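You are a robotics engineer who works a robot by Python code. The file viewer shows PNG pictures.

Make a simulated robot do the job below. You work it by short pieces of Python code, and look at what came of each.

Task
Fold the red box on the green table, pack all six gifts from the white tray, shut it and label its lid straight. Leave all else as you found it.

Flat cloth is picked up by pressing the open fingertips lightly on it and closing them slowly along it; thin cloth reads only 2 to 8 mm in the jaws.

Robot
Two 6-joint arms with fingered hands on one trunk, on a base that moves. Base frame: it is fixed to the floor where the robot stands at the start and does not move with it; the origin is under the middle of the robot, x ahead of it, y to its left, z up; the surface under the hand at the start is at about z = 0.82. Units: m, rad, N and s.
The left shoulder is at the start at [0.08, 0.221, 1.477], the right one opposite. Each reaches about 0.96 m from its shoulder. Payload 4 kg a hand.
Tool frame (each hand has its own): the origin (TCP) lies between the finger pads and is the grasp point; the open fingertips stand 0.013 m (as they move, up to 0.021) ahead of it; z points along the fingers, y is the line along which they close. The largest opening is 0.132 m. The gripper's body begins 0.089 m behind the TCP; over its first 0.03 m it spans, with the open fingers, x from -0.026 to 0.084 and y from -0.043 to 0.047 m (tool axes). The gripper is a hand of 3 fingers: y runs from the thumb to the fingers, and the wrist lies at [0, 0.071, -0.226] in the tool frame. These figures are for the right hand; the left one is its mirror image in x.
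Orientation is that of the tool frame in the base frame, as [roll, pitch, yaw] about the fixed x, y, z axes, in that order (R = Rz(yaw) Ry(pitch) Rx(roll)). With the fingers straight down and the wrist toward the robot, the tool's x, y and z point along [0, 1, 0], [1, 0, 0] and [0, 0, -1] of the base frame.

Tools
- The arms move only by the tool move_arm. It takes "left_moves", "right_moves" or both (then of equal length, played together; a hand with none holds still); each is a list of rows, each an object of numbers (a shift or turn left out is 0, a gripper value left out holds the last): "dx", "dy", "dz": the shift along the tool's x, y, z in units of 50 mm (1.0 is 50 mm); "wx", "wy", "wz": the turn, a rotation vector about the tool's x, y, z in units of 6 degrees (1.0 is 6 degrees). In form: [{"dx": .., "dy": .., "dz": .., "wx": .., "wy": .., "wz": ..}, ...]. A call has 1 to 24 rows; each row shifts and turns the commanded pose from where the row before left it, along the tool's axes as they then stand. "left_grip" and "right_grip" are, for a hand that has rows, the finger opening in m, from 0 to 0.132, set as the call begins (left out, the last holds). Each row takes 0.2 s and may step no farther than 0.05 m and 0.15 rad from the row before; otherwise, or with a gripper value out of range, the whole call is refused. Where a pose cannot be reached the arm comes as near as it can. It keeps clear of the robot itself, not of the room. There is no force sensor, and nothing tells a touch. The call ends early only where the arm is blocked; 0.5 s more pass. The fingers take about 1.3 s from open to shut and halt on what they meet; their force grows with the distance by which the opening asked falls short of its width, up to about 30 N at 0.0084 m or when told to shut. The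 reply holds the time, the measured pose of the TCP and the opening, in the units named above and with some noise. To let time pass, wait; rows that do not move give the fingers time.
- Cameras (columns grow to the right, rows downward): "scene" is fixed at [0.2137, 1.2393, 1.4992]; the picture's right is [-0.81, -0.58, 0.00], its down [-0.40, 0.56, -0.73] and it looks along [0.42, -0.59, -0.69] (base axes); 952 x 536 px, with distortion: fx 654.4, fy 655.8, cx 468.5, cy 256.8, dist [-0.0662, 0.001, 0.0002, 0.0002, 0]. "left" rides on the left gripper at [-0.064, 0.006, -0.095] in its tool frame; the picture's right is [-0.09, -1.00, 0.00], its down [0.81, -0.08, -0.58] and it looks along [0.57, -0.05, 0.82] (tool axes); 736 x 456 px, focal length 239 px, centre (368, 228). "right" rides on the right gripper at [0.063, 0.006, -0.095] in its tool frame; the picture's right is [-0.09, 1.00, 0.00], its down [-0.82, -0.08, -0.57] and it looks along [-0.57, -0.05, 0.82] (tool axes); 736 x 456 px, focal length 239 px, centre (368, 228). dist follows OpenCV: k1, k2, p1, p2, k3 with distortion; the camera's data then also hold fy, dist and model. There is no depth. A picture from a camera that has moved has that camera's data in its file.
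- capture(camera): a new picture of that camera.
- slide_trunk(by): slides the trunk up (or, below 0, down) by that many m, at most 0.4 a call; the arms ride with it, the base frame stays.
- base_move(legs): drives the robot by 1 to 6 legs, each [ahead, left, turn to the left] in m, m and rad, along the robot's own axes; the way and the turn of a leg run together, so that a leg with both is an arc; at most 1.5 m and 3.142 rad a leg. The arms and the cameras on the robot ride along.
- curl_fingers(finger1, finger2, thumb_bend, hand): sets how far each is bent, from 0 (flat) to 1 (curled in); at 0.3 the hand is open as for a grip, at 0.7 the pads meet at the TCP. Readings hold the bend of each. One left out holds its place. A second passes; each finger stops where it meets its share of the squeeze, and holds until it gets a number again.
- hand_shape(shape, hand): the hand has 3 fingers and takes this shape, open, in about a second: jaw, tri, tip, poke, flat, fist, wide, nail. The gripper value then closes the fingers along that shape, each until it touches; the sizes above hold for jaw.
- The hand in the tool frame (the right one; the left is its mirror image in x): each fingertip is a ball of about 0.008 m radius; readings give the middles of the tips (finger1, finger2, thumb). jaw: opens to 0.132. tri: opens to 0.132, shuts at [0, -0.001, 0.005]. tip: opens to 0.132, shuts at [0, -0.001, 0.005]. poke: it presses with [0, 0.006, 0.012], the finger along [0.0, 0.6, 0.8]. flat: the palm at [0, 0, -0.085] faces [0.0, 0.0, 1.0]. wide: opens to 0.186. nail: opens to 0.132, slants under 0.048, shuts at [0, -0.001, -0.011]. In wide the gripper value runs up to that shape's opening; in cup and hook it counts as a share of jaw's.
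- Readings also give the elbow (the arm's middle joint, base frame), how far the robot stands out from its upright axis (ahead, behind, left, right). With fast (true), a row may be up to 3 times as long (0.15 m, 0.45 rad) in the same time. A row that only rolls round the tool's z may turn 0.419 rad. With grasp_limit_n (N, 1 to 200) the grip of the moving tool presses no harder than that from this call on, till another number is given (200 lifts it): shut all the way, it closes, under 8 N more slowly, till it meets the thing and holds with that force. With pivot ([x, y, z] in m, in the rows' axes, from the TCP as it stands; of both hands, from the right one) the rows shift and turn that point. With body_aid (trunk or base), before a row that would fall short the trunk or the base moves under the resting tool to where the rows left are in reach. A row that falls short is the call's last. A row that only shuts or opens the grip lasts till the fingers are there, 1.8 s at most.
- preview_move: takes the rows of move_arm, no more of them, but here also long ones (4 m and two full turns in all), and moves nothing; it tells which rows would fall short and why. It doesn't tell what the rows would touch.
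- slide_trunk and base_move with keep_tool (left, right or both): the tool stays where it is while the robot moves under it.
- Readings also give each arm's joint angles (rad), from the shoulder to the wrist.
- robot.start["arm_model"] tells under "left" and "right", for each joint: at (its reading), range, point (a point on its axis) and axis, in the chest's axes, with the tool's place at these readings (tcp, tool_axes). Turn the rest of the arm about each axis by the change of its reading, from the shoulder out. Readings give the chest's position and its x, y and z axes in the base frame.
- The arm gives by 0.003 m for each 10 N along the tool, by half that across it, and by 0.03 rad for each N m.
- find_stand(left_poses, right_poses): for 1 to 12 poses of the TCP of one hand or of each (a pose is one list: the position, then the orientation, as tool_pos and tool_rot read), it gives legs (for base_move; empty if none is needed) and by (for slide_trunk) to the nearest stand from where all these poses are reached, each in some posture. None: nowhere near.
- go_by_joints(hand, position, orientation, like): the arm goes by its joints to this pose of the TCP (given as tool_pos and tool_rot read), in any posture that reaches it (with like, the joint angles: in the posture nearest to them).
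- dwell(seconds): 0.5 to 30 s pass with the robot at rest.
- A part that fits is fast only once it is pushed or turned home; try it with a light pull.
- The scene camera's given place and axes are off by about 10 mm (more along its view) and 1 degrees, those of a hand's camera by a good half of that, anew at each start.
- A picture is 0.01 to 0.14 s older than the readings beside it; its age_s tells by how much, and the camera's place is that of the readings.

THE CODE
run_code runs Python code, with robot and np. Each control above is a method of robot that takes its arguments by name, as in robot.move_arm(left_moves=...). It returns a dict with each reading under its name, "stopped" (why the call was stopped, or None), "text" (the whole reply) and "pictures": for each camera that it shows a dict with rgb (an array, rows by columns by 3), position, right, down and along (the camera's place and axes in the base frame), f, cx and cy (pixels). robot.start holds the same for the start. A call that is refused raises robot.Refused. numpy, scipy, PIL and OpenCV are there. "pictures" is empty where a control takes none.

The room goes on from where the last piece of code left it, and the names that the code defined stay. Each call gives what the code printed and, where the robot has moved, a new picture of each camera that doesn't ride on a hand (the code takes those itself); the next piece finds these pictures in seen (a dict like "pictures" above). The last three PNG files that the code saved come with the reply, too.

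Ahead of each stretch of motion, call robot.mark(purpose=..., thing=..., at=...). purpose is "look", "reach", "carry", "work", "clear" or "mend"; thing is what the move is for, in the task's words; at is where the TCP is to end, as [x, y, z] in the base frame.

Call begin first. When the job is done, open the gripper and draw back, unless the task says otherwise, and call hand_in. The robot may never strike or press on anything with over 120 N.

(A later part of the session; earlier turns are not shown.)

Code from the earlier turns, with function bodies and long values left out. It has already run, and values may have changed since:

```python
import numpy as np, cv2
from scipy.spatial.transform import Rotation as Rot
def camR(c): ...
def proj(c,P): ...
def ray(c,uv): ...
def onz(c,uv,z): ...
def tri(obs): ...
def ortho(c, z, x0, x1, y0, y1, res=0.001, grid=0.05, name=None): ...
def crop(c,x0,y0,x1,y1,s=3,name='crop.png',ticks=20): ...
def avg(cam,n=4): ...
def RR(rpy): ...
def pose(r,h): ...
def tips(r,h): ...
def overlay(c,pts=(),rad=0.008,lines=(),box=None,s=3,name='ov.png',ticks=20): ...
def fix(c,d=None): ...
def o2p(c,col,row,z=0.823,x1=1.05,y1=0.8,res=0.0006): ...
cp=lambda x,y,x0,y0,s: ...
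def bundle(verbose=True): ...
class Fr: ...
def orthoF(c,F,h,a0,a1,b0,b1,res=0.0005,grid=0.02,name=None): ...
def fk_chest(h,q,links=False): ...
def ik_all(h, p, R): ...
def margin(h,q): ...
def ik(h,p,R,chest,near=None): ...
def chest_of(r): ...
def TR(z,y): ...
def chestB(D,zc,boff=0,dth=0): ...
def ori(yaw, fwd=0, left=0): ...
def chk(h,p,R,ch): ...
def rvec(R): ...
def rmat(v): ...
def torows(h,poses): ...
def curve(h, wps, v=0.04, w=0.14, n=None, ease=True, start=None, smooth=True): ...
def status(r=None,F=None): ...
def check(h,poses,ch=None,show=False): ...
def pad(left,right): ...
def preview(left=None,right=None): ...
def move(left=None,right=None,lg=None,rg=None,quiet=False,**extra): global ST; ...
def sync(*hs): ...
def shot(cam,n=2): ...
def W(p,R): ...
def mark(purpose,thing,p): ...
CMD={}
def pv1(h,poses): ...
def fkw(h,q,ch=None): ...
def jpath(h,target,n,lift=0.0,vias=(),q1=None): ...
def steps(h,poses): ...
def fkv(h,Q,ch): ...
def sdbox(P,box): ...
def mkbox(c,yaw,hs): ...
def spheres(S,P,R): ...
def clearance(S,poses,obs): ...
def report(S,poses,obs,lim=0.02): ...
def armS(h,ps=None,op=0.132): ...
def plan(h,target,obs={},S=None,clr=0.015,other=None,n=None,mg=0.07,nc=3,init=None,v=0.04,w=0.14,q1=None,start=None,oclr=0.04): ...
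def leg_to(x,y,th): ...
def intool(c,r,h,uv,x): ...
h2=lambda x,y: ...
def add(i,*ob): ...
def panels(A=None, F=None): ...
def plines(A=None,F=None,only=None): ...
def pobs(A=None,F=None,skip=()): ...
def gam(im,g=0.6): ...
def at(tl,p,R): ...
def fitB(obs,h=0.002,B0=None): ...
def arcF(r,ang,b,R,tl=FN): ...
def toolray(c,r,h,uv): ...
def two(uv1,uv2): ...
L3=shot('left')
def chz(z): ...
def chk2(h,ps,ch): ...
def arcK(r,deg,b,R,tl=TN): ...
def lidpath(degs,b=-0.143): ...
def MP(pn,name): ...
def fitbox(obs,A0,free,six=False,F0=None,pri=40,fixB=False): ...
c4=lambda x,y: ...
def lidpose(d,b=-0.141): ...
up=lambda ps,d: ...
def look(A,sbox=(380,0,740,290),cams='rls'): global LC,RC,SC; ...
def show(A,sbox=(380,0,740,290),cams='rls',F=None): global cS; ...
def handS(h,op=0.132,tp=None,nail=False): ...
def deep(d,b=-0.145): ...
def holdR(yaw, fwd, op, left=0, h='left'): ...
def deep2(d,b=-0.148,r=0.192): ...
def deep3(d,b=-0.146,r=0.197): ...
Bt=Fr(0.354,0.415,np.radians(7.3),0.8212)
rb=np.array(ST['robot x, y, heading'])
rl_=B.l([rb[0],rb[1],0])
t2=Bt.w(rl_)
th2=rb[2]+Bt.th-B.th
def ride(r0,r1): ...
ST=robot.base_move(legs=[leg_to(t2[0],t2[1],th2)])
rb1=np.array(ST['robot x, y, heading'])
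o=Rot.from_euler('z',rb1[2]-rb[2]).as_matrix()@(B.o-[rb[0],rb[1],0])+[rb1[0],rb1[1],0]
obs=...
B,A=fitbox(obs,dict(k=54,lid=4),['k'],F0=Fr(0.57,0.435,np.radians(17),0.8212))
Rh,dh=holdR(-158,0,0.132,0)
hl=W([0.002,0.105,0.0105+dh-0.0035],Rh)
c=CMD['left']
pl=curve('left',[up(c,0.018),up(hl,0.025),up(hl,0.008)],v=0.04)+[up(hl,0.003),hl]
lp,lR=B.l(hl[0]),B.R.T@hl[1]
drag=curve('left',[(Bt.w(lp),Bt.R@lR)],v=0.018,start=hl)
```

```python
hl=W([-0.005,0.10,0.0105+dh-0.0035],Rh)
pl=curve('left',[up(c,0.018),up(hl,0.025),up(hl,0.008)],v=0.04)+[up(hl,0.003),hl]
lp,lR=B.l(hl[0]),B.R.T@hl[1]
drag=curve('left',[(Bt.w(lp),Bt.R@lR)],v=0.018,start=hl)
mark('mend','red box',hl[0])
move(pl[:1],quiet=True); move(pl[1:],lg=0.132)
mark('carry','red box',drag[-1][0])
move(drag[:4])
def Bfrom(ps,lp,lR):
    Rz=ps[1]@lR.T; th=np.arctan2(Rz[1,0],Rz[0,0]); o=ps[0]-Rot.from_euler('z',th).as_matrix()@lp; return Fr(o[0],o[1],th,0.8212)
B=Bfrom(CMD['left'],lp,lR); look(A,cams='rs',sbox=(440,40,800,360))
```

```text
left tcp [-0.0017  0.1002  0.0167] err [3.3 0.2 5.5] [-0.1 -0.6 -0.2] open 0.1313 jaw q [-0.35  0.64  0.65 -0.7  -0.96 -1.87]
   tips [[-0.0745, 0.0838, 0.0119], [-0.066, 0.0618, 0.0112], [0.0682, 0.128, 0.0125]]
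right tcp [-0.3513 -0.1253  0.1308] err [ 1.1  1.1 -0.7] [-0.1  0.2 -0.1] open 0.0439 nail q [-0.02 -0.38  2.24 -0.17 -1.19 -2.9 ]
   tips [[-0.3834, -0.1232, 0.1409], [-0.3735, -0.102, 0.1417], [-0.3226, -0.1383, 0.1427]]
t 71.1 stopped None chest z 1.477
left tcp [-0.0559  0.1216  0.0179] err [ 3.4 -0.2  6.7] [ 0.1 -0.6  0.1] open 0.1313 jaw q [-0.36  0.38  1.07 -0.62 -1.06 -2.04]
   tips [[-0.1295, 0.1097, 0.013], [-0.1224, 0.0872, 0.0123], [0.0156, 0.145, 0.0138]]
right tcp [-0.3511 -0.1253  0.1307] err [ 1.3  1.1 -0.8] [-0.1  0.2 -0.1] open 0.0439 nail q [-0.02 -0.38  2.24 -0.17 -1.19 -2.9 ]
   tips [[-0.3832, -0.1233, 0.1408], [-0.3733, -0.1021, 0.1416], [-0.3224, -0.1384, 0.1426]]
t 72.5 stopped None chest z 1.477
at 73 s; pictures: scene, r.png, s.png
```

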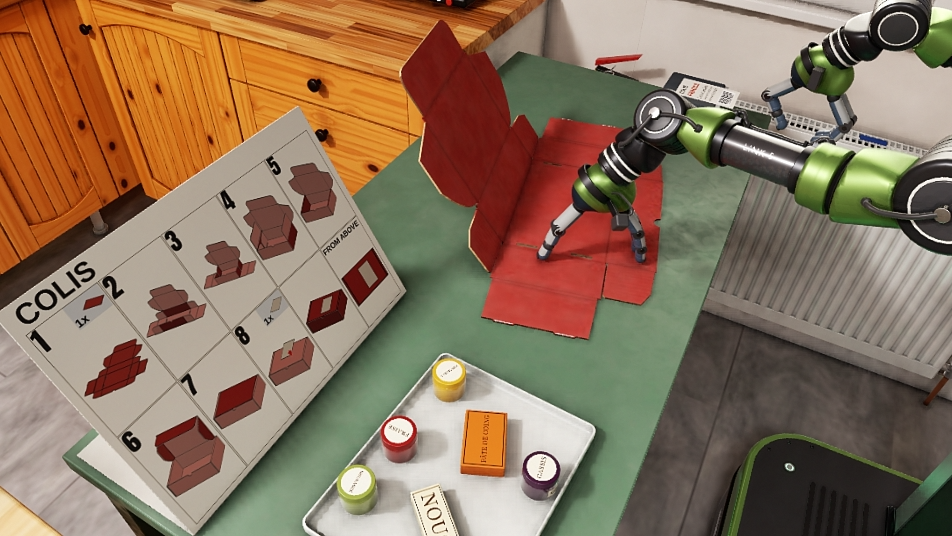

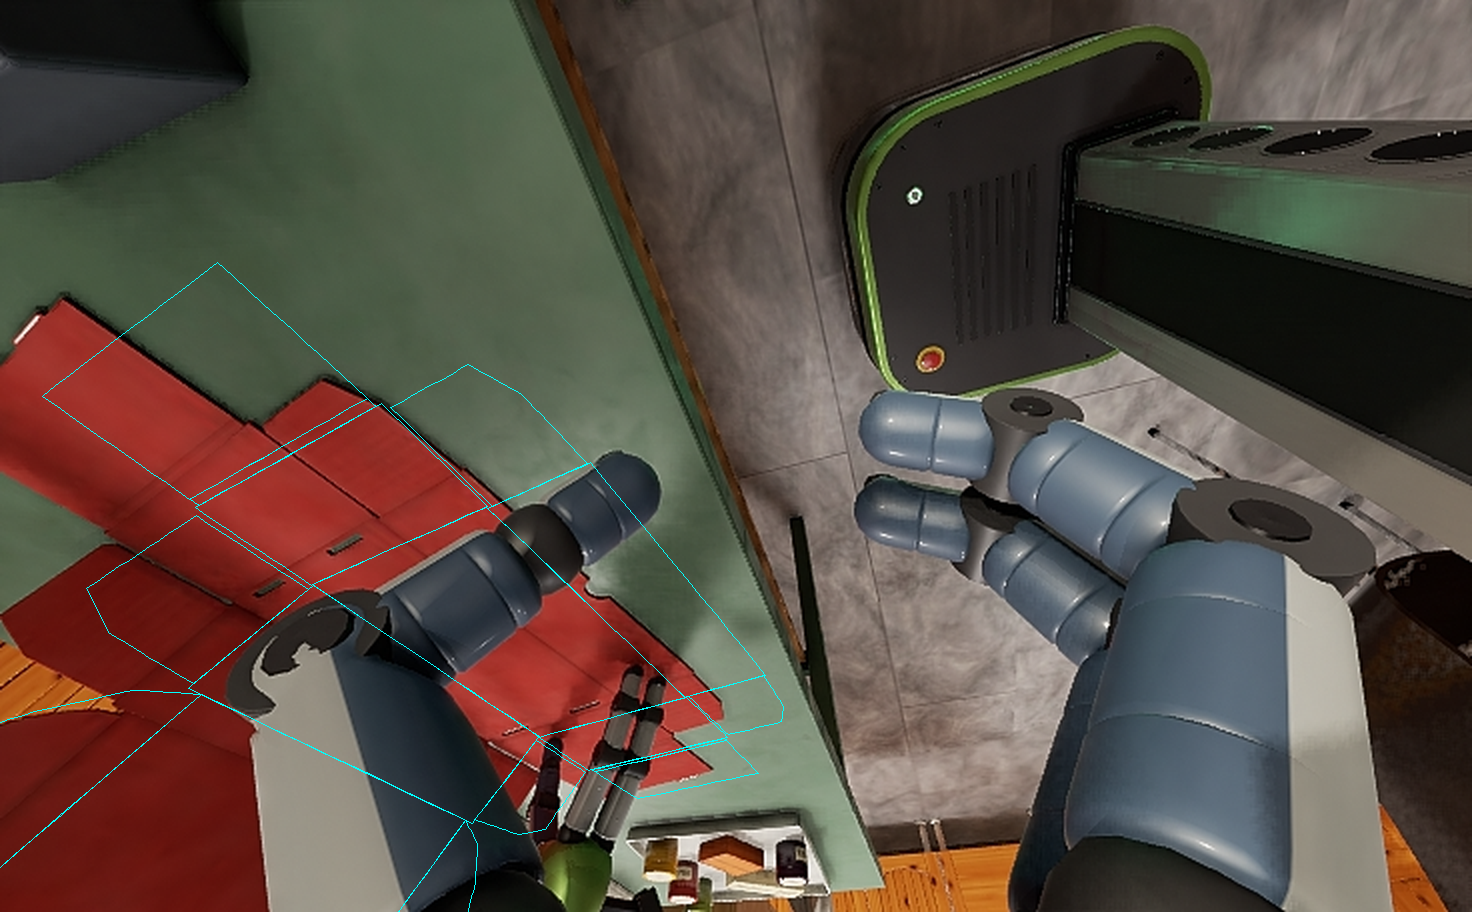

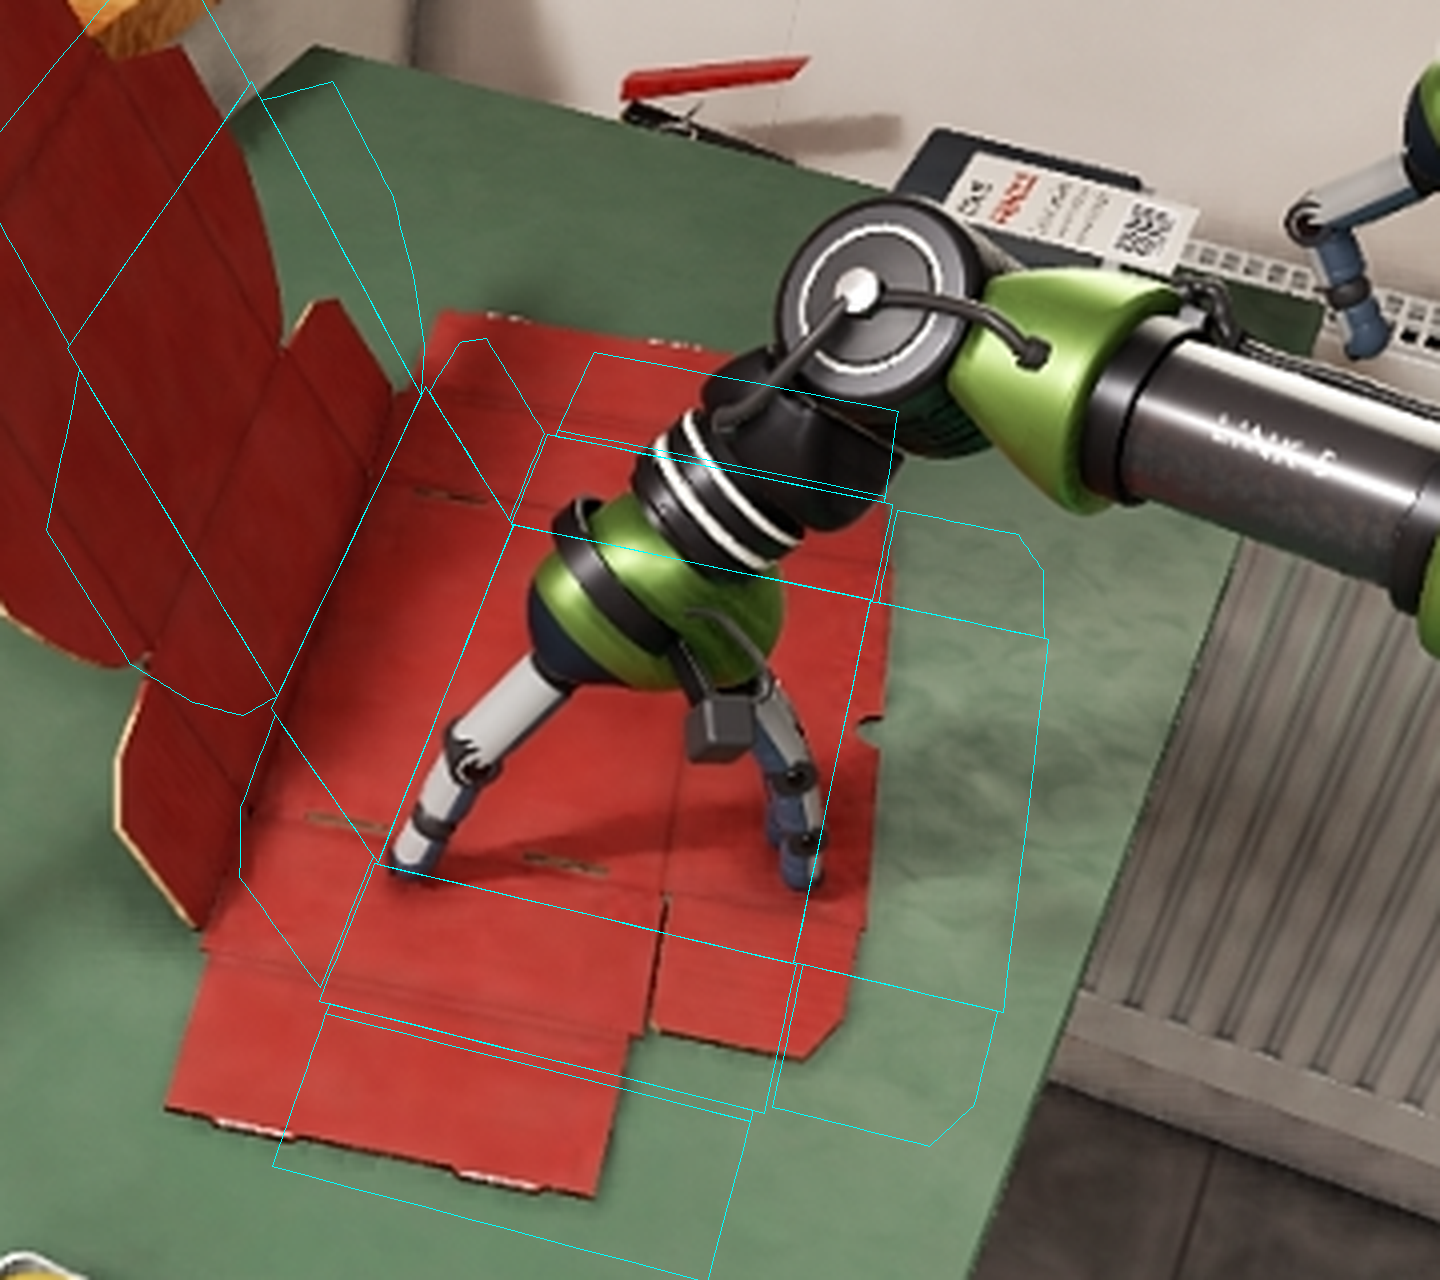

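```python
B=Fr(0.5765,0.4166,np.radians(20.46),0.8212); status(); print(ST['left_fingertips'])
show(A,cams='l'); gam(crop(LC,130,120,600,300,3,None),0.8).save('a.png'); gam(crop(L3,130,120,600,300,3,None),0.8).save('b.png')
```

```text
left tcp [-0.0559  0.1216  0.0179] err [ 3.4 -0.2  6.7] [ 0.1 -0.6  0.1] open 0.1313 jaw q [-0.36  0.38  1.07 -0.62 -1.06 -2.04]
   tips [[-0.1296, 0.1097, 0.013], [-0.1225, 0.0872, 0.0123], [0.0156, 0.145, 0.0138]]
right tcp [-0.3512 -0.1254  0.1307] err [ 1.3  1.1 -0.8] [-0.1  0.2 -0.1] open 0.0439 nail q [-0.02 -0.38  2.24 -0.17 -1.19 -2.9 ]
   tips [[-0.3832, -0.1233, 0.1408], [-0.3733, -0.1021, 0.1416], [-0.3224, -0.1384, 0.1426]]
t 72.5 stopped None chest z 1.477
[[-0.0118, 0.0737, 0.0046], [0.0118, 0.074, 0.0054], [0.0002, -0.0752, 0.0044]]
at 73 s; pictures: l.png, a.png, b.png
```

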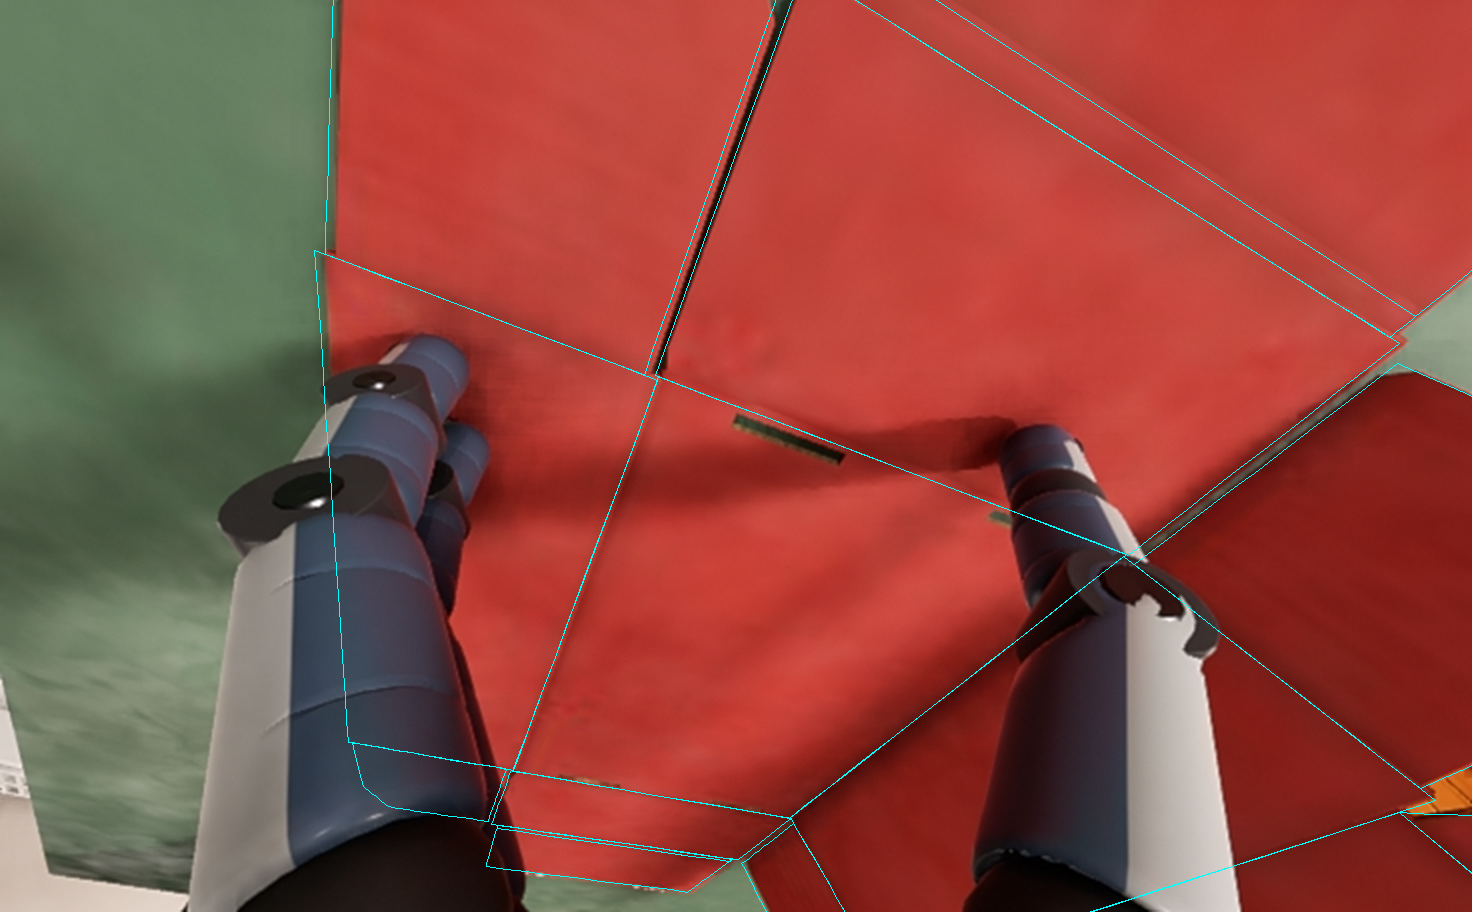

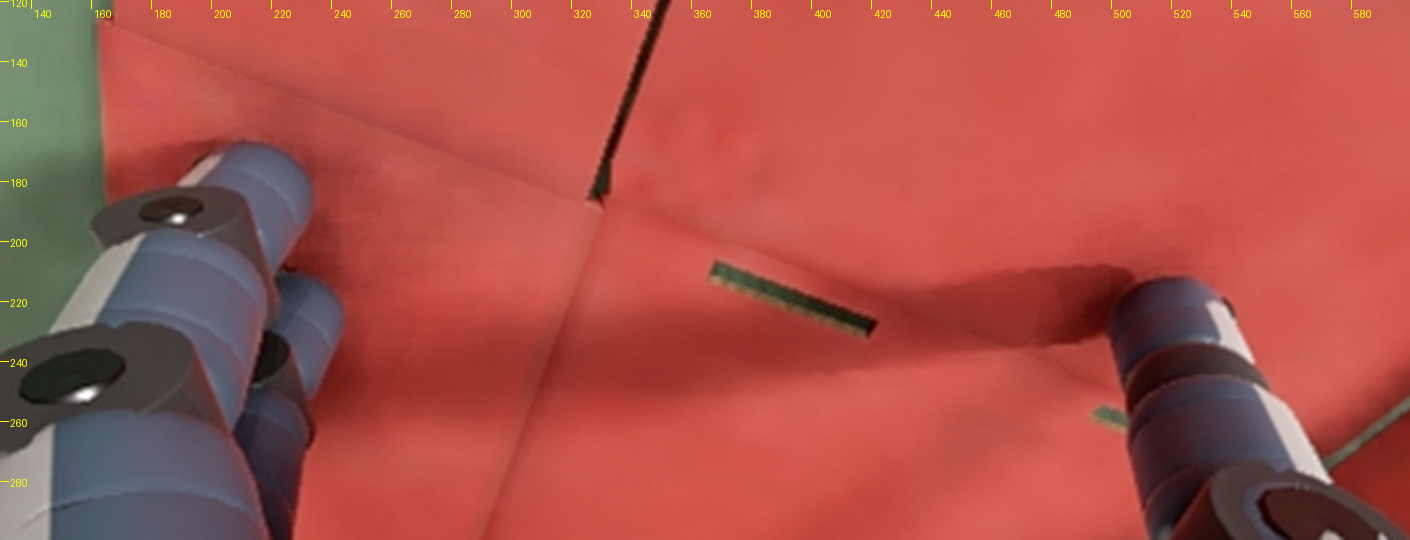

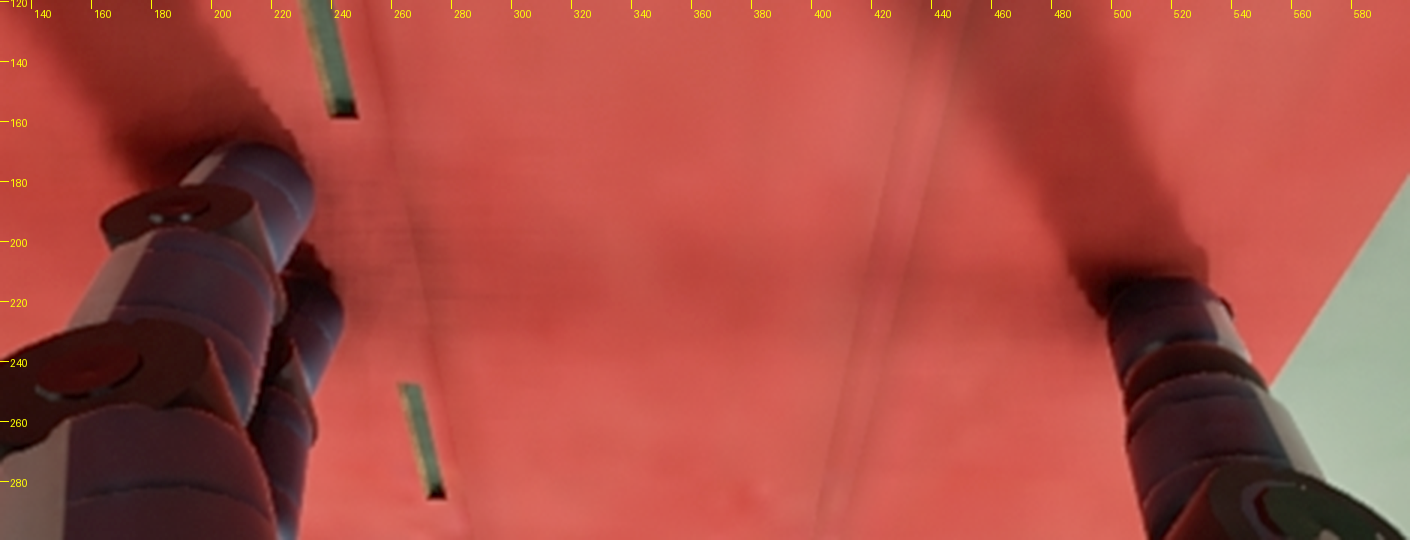

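```python
CMD['left']=(CMD['left'][0]+B.R@np.array([0.0033,0,0.0061]),pose(ST,'left')[1])
c=CMD['left']; hl=W([-0.005,0.10,0.0103+dh-0.003],Rh)
pl=curve('left',[up(hl,0.009)],v=0.025)+[up(hl,0.003),hl]
mark('mend','red box',hl[0]); move(pl); print(ST['left_fingertips'])
drag=curve('left',[(Bt.w(lp),Bt.R@lR)],v=0.018)
mark('carry','red box',drag[-1][0])
move(drag[:3]); print(ST['left_fingertips'])
B=Bfrom(CMD['left'],lp,lR); look(A,cams='s',sbox=(440,40,800,360))
```

```text
left tcp [-0.0062  0.0983  0.0144] err [-1.2 -1.7  2.9] [ 0.1 -0.  -0.2] open 0.1313 jaw q [-0.35  0.64  0.62 -0.7  -0.95 -1.87]
   tips [[-0.0791, 0.0819, 0.0102], [-0.0706, 0.0599, 0.0094], [0.0637, 0.126, 0.0096]]
right tcp [-0.3515 -0.1265  0.1304] err [ 0.9 -0.1 -1.1] [-0.   0.1 -0.1] open 0.0439 nail q [-0.02 -0.38  2.24 -0.17 -1.19 -2.9 ]
   tips [[-0.3836, -0.1245, 0.1404], [-0.3737, -0.1032, 0.1413], [-0.3228, -0.1395, 0.1424]]
t 74.1 stopped None chest z 1.4756
[[-0.0118, 0.0737, 0.0046], [0.0118, 0.074, 0.0054], [0.0002, -0.0752, 0.0044]]
left tcp [-0.0437  0.1154  0.0126] err [ 0.  -0.2  1.1] [-0.1 -0.4 -0.1] open 0.1317 jaw q [-0.36  0.44  0.96 -0.63 -1.03 -2.  ]
   tips [[-0.1172, 0.1024, 0.0081], [-0.1098, 0.08, 0.0074], [0.0274, 0.1398, 0.0081]]
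right tcp [-0.3509 -0.1261  0.1305] err [ 1.5  0.3 -1. ] [ 0.   0.2 -0.1] open 0.0439 nail q [-0.02 -0.38  2.24 -0.17 -1.19 -2.9 ]
   tips [[-0.383, -0.1241, 0.1406], [-0.3731, -0.1028, 0.1415], [-0.3222, -0.1391, 0.1424]]
t 75.2 stopped None chest z 1.4755
[[-0.0118, 0.0737, 0.0046], [0.0118, 0.074, 0.0054], [0.0002, -0.0752, 0.0044]]
at 75 s; pictures: scene, s.png
```

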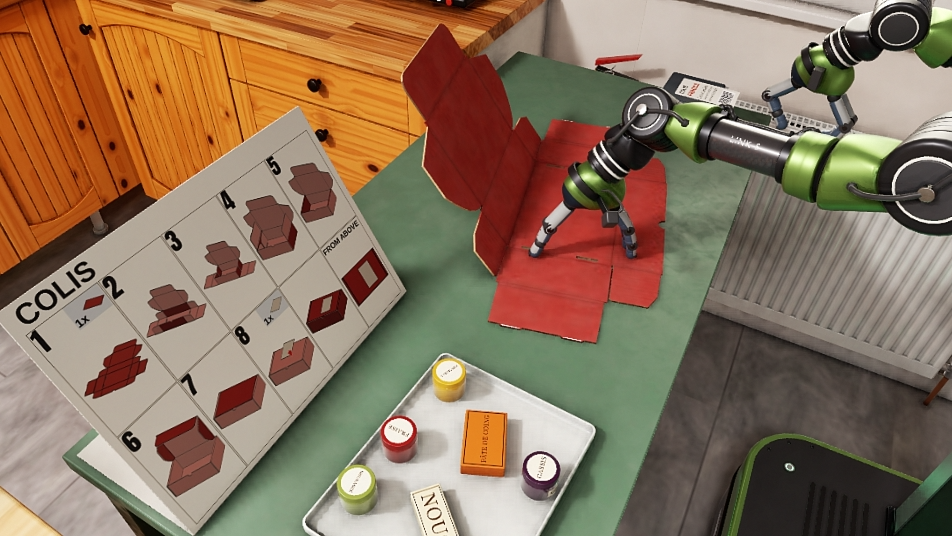

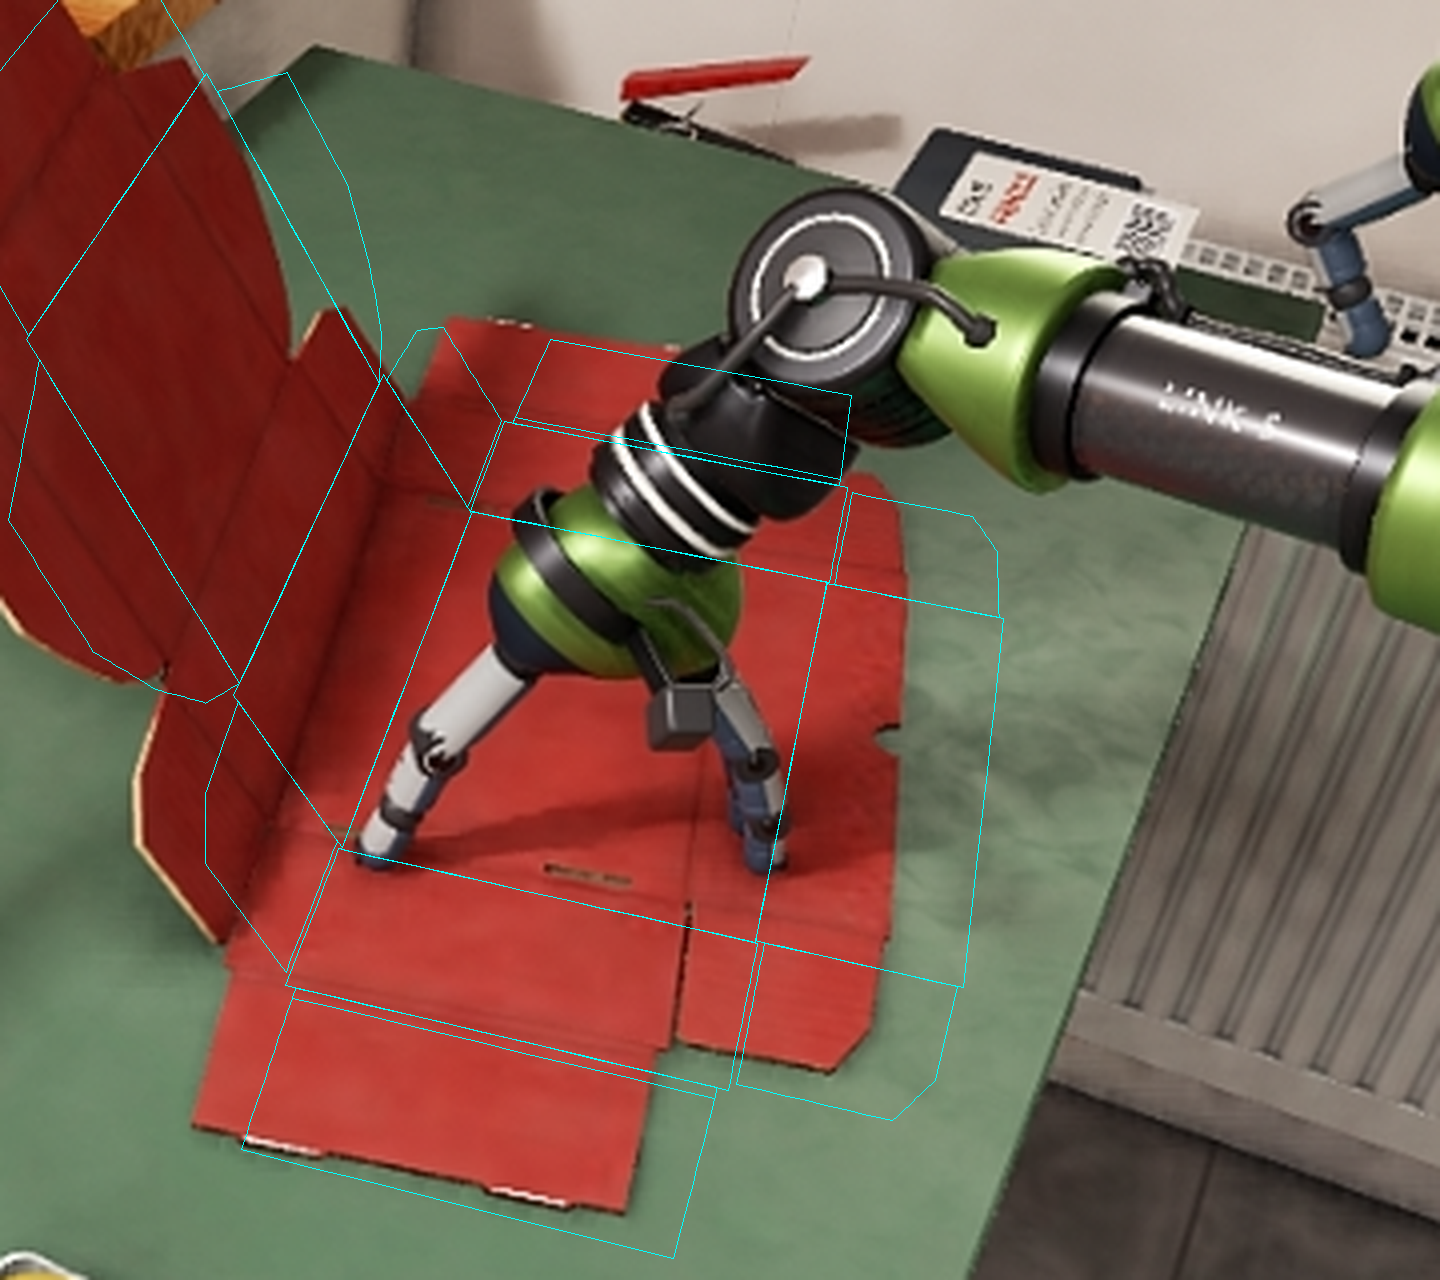

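```python
obs=[(SC,cS(587,875),'ln'),(SC,cS(450,319),('ir',2)),(SC,cS(192,1124),('il',1)),(SC,cS(625,1211),('il',2)),(SC,cS(830,1072),('efl',2)),(SC,cS(906,575),('front',2))]
B,A=fitbox(obs,A,[])
c=up(CMD['left'],-0.0035); lp,lR=B.l(c[0]),B.R.T@c[1]; print(lp)
B1=Fr(*Bt.w([0.066,0,0])[:2],Bt.th,0.8212)
drag=curve('left',[(B1.w(lp),B1.R@lR)],v=0.018,start=c)
mark('carry','red box',drag[-1][0])
move([c,c]+drag[:3]); print(ST['left_fingertips'])
B=Bfrom(CMD['left'],lp,lR); look(A,cams='s',sbox=(440,40,800,360))
```

```text
Fr(0.5676,0.4183,21.11 deg) h,roll,pitch -0.0 [ 0. -0.] {'k': 53.3, 'lid': 4.0}
  res [0.6 0.7 0.3 0.5 0.8 0.4]
[-0.0348  0.1113  0.008 ]
left tcp [-0.0725  0.1305  0.0112] err [ 1.1 -3.4  3.2] [-0.1 -0.2  0.2] open 0.1305 jaw q [-0.36  0.29  1.2  -0.58 -1.05 -2.12]
   tips [[-0.1469, 0.1243, 0.0068], [-0.1423, 0.1013, 0.0061], [0.0006, 0.1483, 0.0065]]
right tcp [-0.3447 -0.1269  0.1305] err [ 1.5  0.2 -1. ] [ 0.   0.2 -0.1] open 0.0439 nail q [-0.02 -0.38  2.24 -0.17 -1.19 -2.9 ]
   tips [[-0.3767, -0.1245, 0.1406], [-0.3666, -0.1034, 0.1415], [-0.3161, -0.1403, 0.1424]]
t 76.8 stopped None chest z 1.4755
[[-0.0118, 0.0737, 0.0046], [0.0116, 0.0748, 0.0054], [0.0002, -0.0752, 0.0044]]
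at 77 s; pictures: scene, s.png
```

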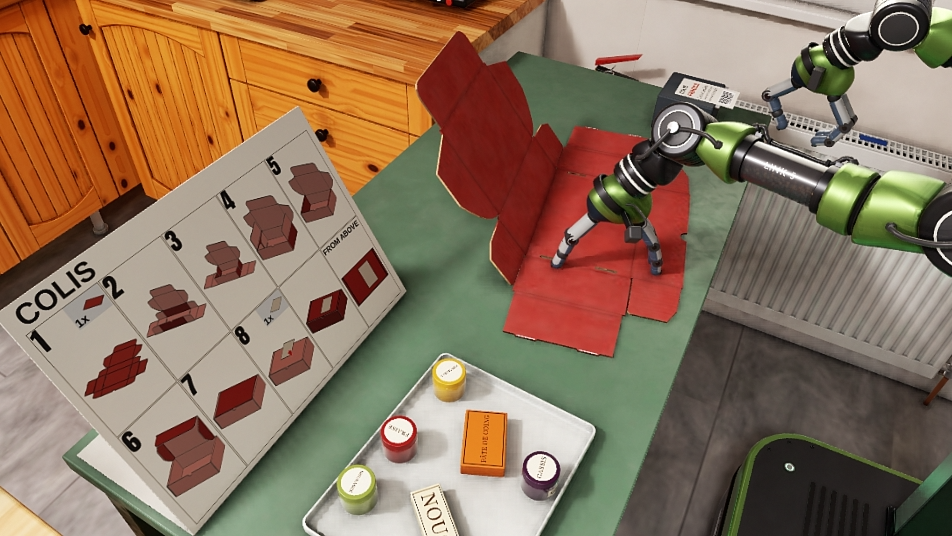

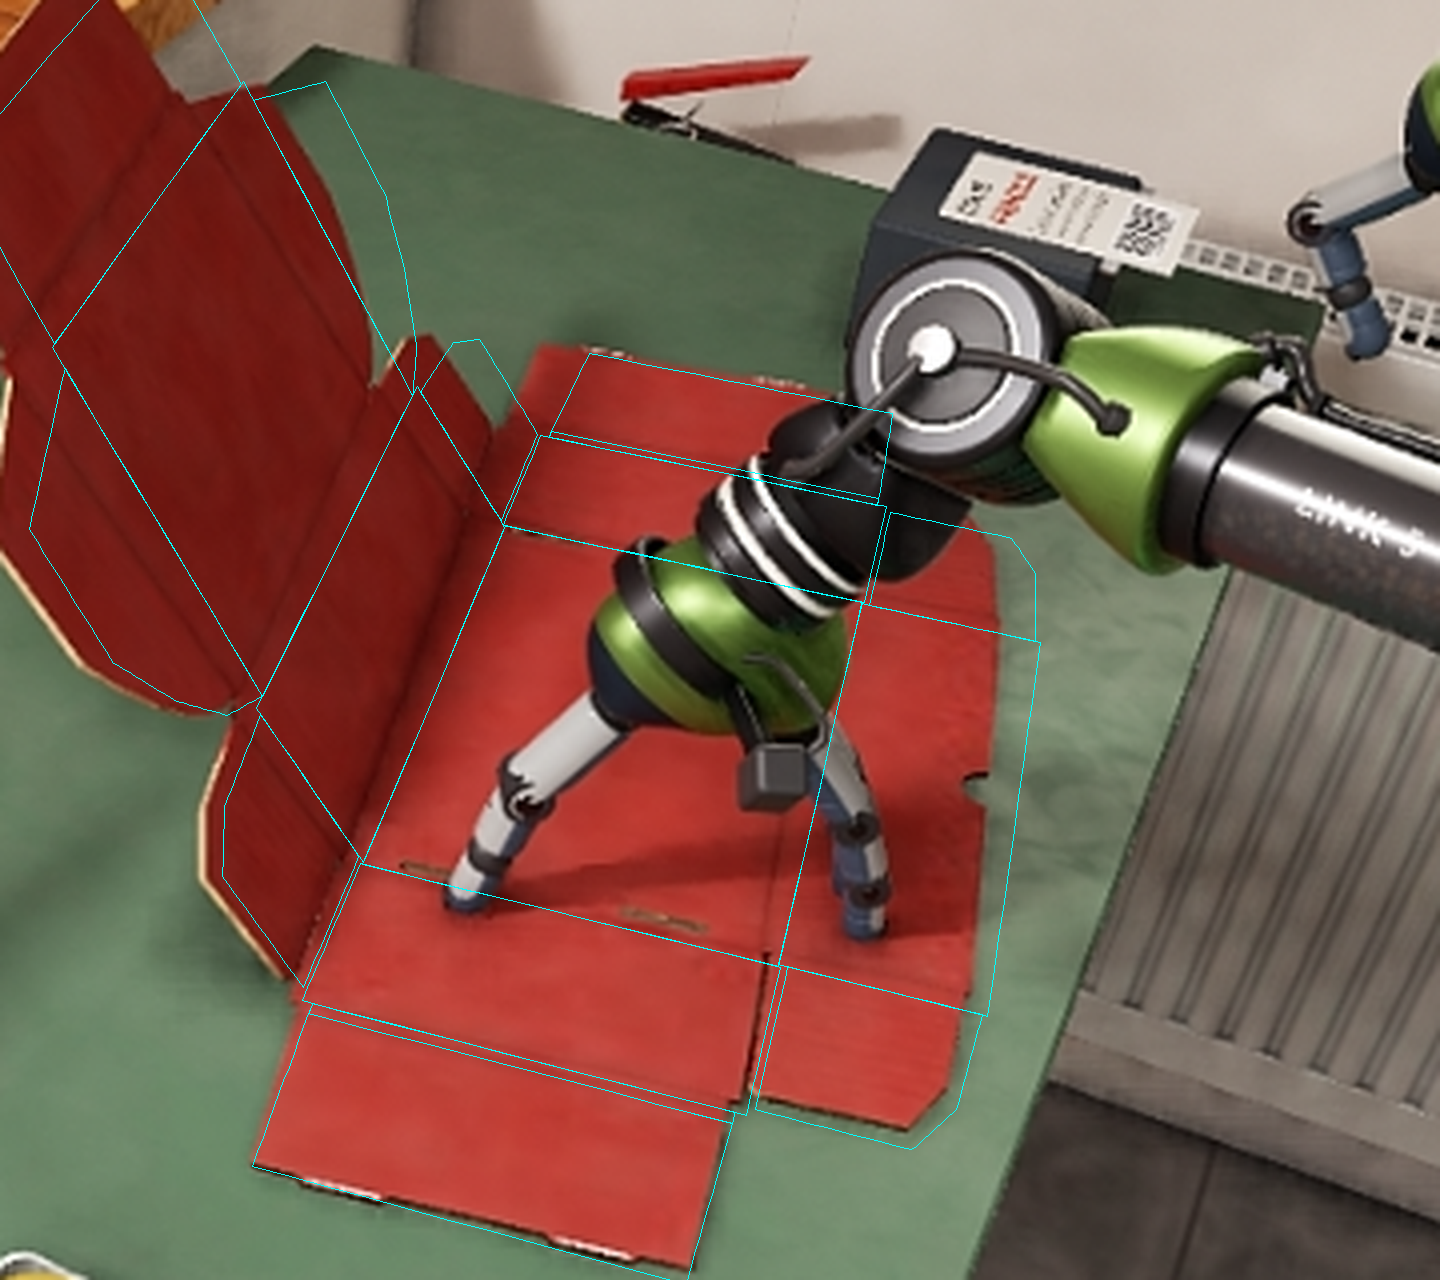

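```python
obs=[(SC,cS(663,919),'ln'),(SC,cS(541,344),('ir',2)),(SC,cS(252,1165),('il',1)),(SC,cS(692,1267),('il',2)),(SC,cS(909,1128),('efl',2)),(SC,cS(998,622),('front',2))]
B,A=fitbox(obs,A,[])
c=up(CMD['left'],-0.002); lp,lR=B.l(c[0]),B.R.T@c[1]; print(lp)
B1=Fr(*Bt.w([0.075,0,0])[:2],Bt.th-np.radians(1),0.8212)
drag=curve('left',[(B1.w(lp),B1.R@lR)],v=0.013,start=c); check('left',drag)
move([c]+drag); print(ST['left_fingertips'])
B=Bfrom(CMD['left'],lp,lR); look(A,cams='rs',sbox=(480,60,840,400))
```

```text
Fr(0.5281,0.4199,18.77 deg) h,roll,pitch -0.0 [ 0. -0.] {'k': 53.3, 'lid': 4.0}
  res [0.8 0.4 0.4 0.5 1.1 0.9]
[-0.0421  0.1165  0.006 ]
left 8 rows; margins [0.85 0.8  0.76 0.72 0.68 0.63 0.59 0.57] max dq 0.05 end q [-0.32  0.03  1.51 -0.43 -0.98 -2.43]
left tcp [-0.107   0.1562  0.013 ] err [ 1.9 -3.1  7. ] [-0.1 -0.3  0.3] open 0.1317 jaw q [-0.33  0.03  1.52 -0.44 -0.99 -2.42]
   tips [[-0.1807, 0.1628, 0.0077], [-0.1792, 0.1386, 0.0082], [-0.032, 0.1611, 0.0085]]
right tcp [-0.3025 -0.1553  0.1306] err [ 1.2  0.2 -0.9] [-0.   0.1 -0.1] open 0.0439 nail q [-0.02 -0.37  2.24 -0.17 -1.19 -2.9 ]
   tips [[-0.3346, -0.1542, 0.1406], [-0.3254, -0.1327, 0.1415], [-0.2735, -0.1675, 0.1426]]
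t 79.0 stopped None chest z 1.4762
[[-0.0115, 0.0731, 0.0054], [0.0127, 0.0732, 0.0049], [0.0002, -0.0752, 0.0044]]
at 79 s; pictures: scene, r.png, s.png
```

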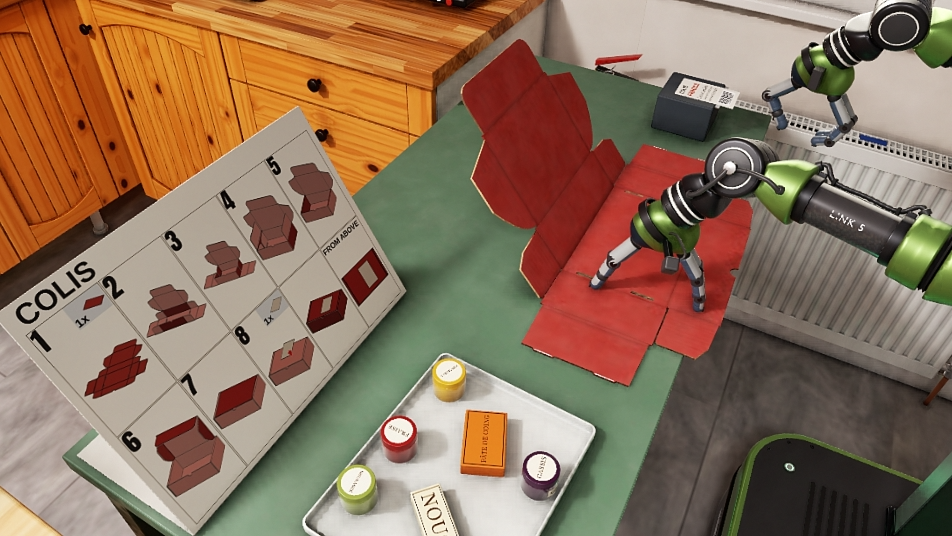

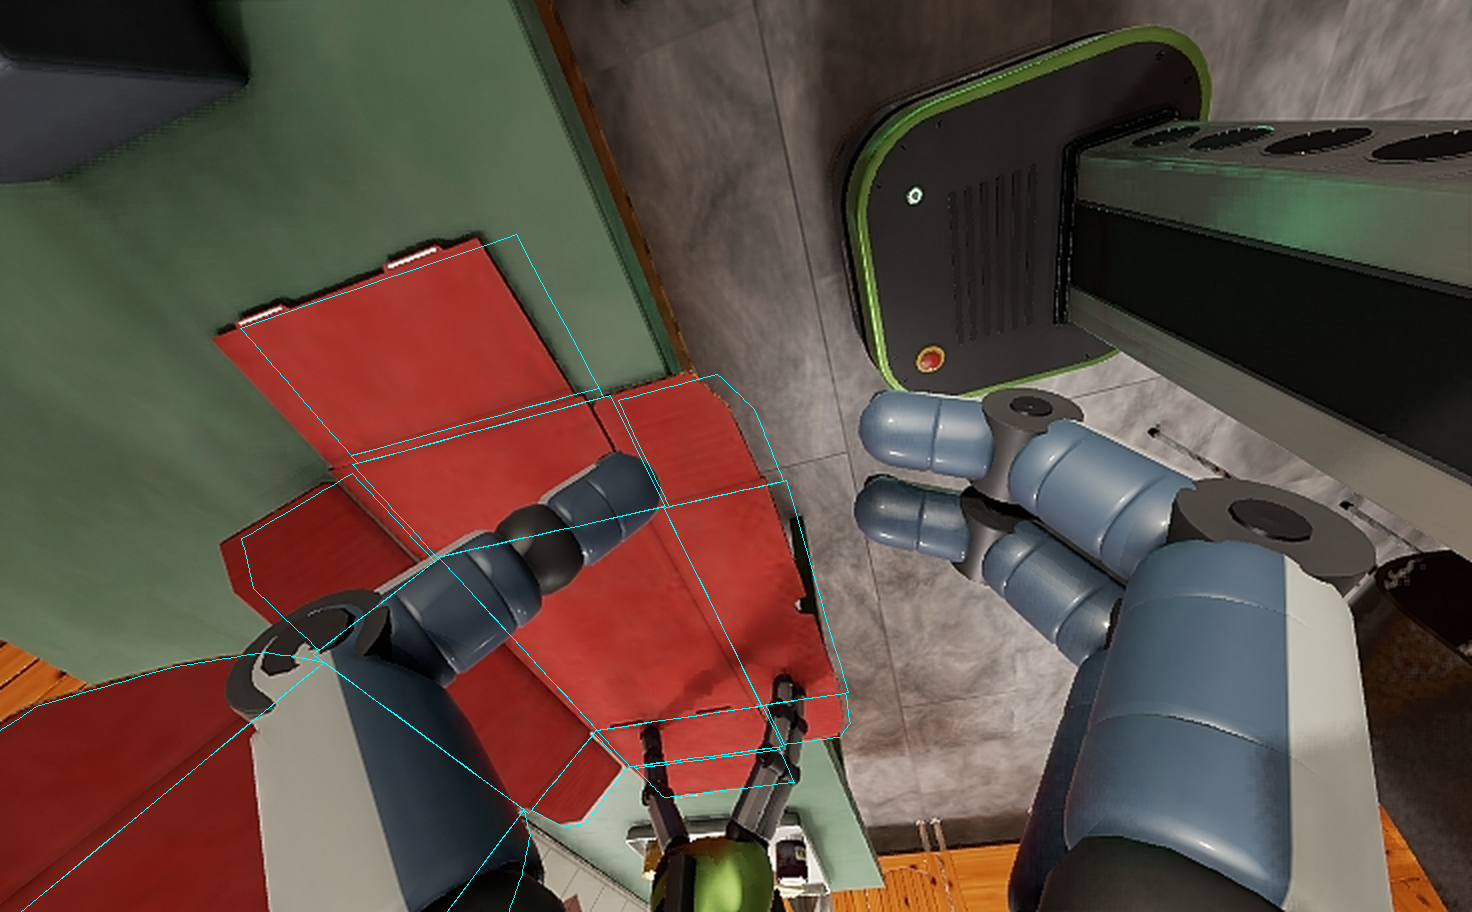

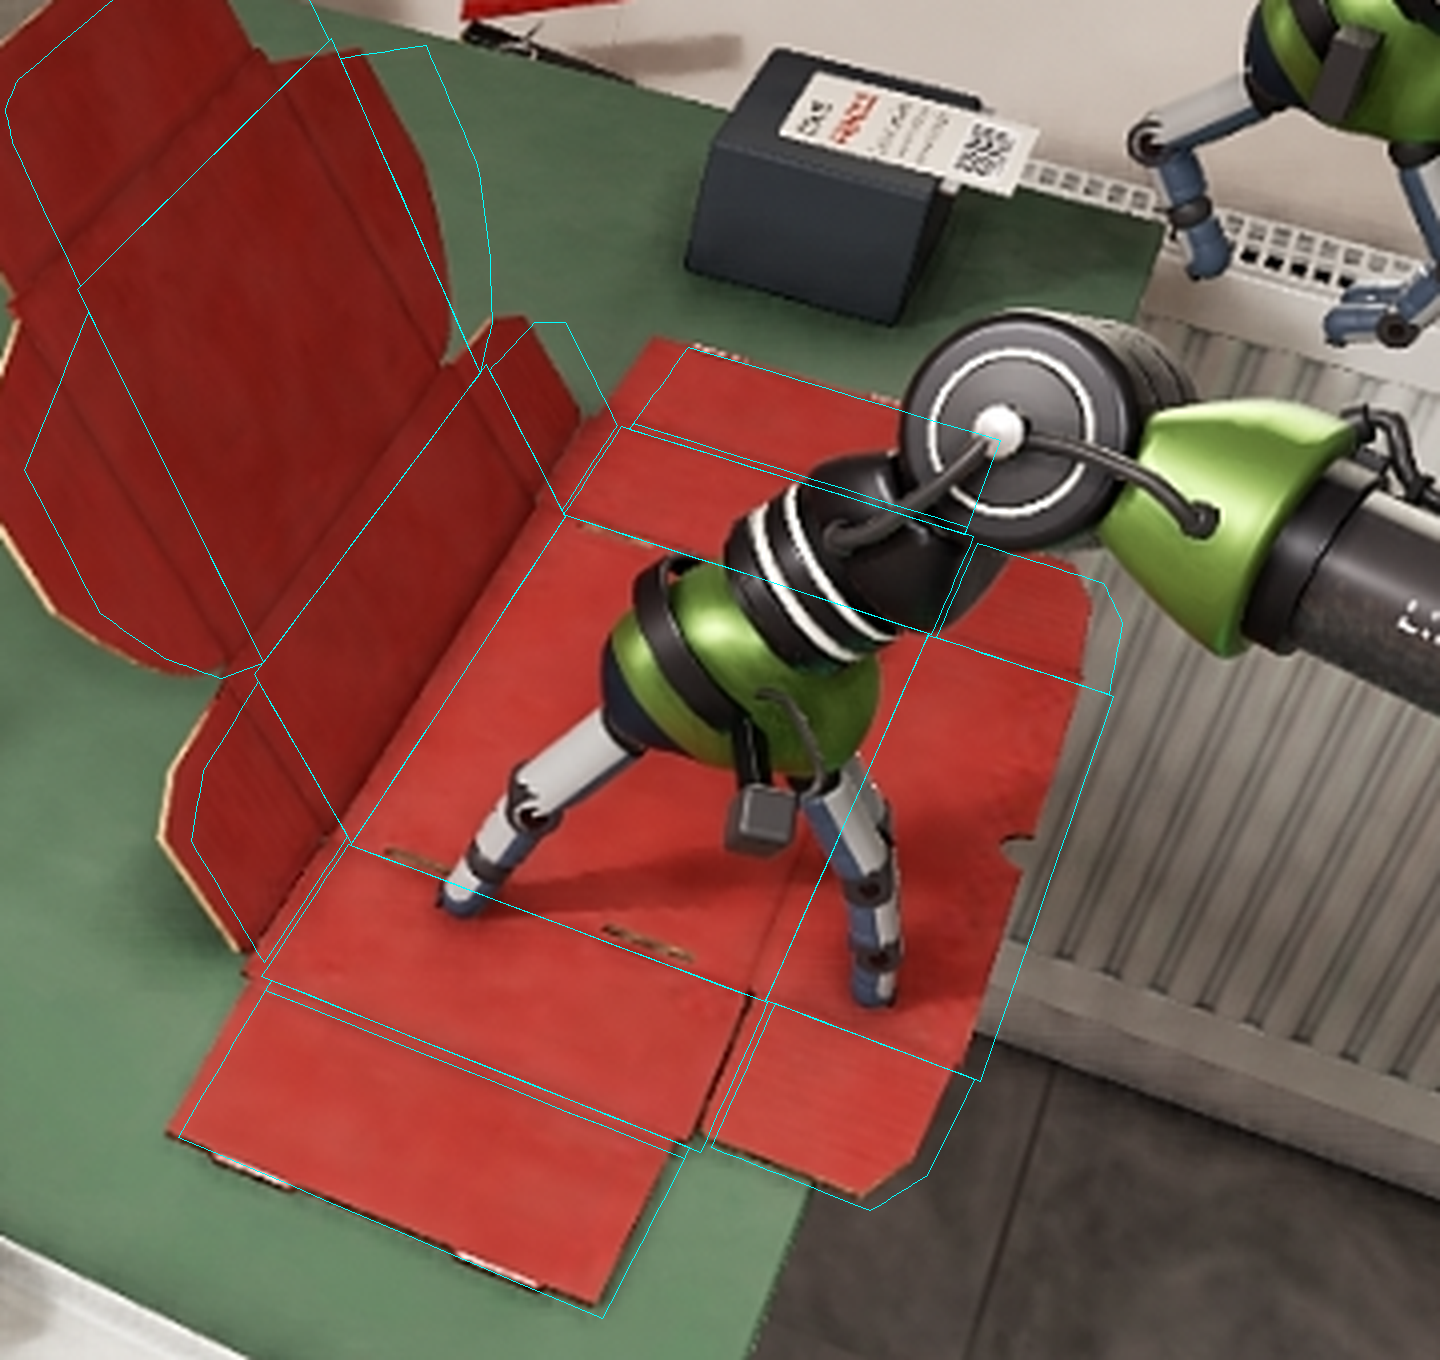

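```python
obs=[(SC,cS(648,944),'ln'),(SC,cS(655,338),('ir',2)),(SC,cS(166,1132),('il',1)),(SC,cS(595,1302),('il',2)),(SC,cS(861,1195),('efl',2)),(SC,cS(1082,680),('front',2)),(RC,h2(479,240),('ir',1)),(RC,h2(213,338),('ir',2)),(RC,h2(692,374),('efr',2))]
B,A=fitbox(obs,A,[]); print(Bt.l(B.o))
Rh,dh=holdR(-112,0,0.132,0); hl=W([0.034,0.075,0.0095+dh-0.0075],Rh)
c=CMD['left']
pl=curve('left',[up(c,0.02),up(hl,0.024)],v=0.035)+[up(hl,0.012),up(hl,0.004),hl]
check('left',pl); report(handS('left'),pl,pobs(A,skip=['base','sl','il','tl','front','efl']),0.02)
lp,lR=B.l(hl[0]),B.R.T@hl[1]
B1=Fr(*Bt.w([-0.004,0,0])[:2],Bt.th-np.radians(1),0.8212)
drag=curve('left',[(B1.w(lp),B1.R@lR)],v=0.014,start=hl)
mark('reach','red box',hl[0]); move(pl,quiet=True)
mark('carry','red box',drag[-1][0]); move(drag); print(ST['left_fingertips'])
B=Bfrom(CMD['left'],lp,lR); look(A,cams='rs',sbox=(500,60,860,400))
```

```text
Fr(0.4386,0.4244,7.50 deg) h,roll,pitch 0.0 [ 0. -0.] {'k': 53.3, 'lid': 4.0}
  res [0.8 0.4 0.2 1.1 1.  0.9 0.4 0.4 2. ]
[ 0.0851 -0.0014  0.    ]
left 12 rows; margins [0.55 0.67 0.81 0.78 0.71 0.64 0.58 0.54 0.52 0.56 0.58 0.59] max dq 0.15 end q [-0.41  0.5   0.85 -0.7  -1.42 -1.42]
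   near ekl 0.0122 row 10 sphere 32
left tcp [-0.0511  0.0755  0.0134] err [ 2.5 -0.5  7.2] [-0.  -0.7  0.2] open 0.1314 jaw q [-0.49  0.22  1.29 -0.69 -1.56 -1.46]
   tips [[-0.0921, 0.0118, 0.0091], [-0.0696, 0.0018, 0.0088], [-0.022, 0.1445, 0.0088]]
right tcp [-0.1788 -0.2283  0.1292] err [ 0.6 -0.3 -2.3] [-0.   0.2 -0.1] open 0.0439 nail q [-0.02 -0.38  2.24 -0.17 -1.19 -2.9 ]
   tips [[-0.2105, -0.2335, 0.1393], [-0.2057, -0.2107, 0.1402], [-0.1479, -0.2346, 0.1411]]
t 84.2 stopped None chest z 1.4777
[[-0.0129, 0.0746, 0.0044], [0.0117, 0.075, 0.0049], [-0.0003, -0.0749, 0.0044]]
at 84 s; pictures: scene, r.png, s.png
```

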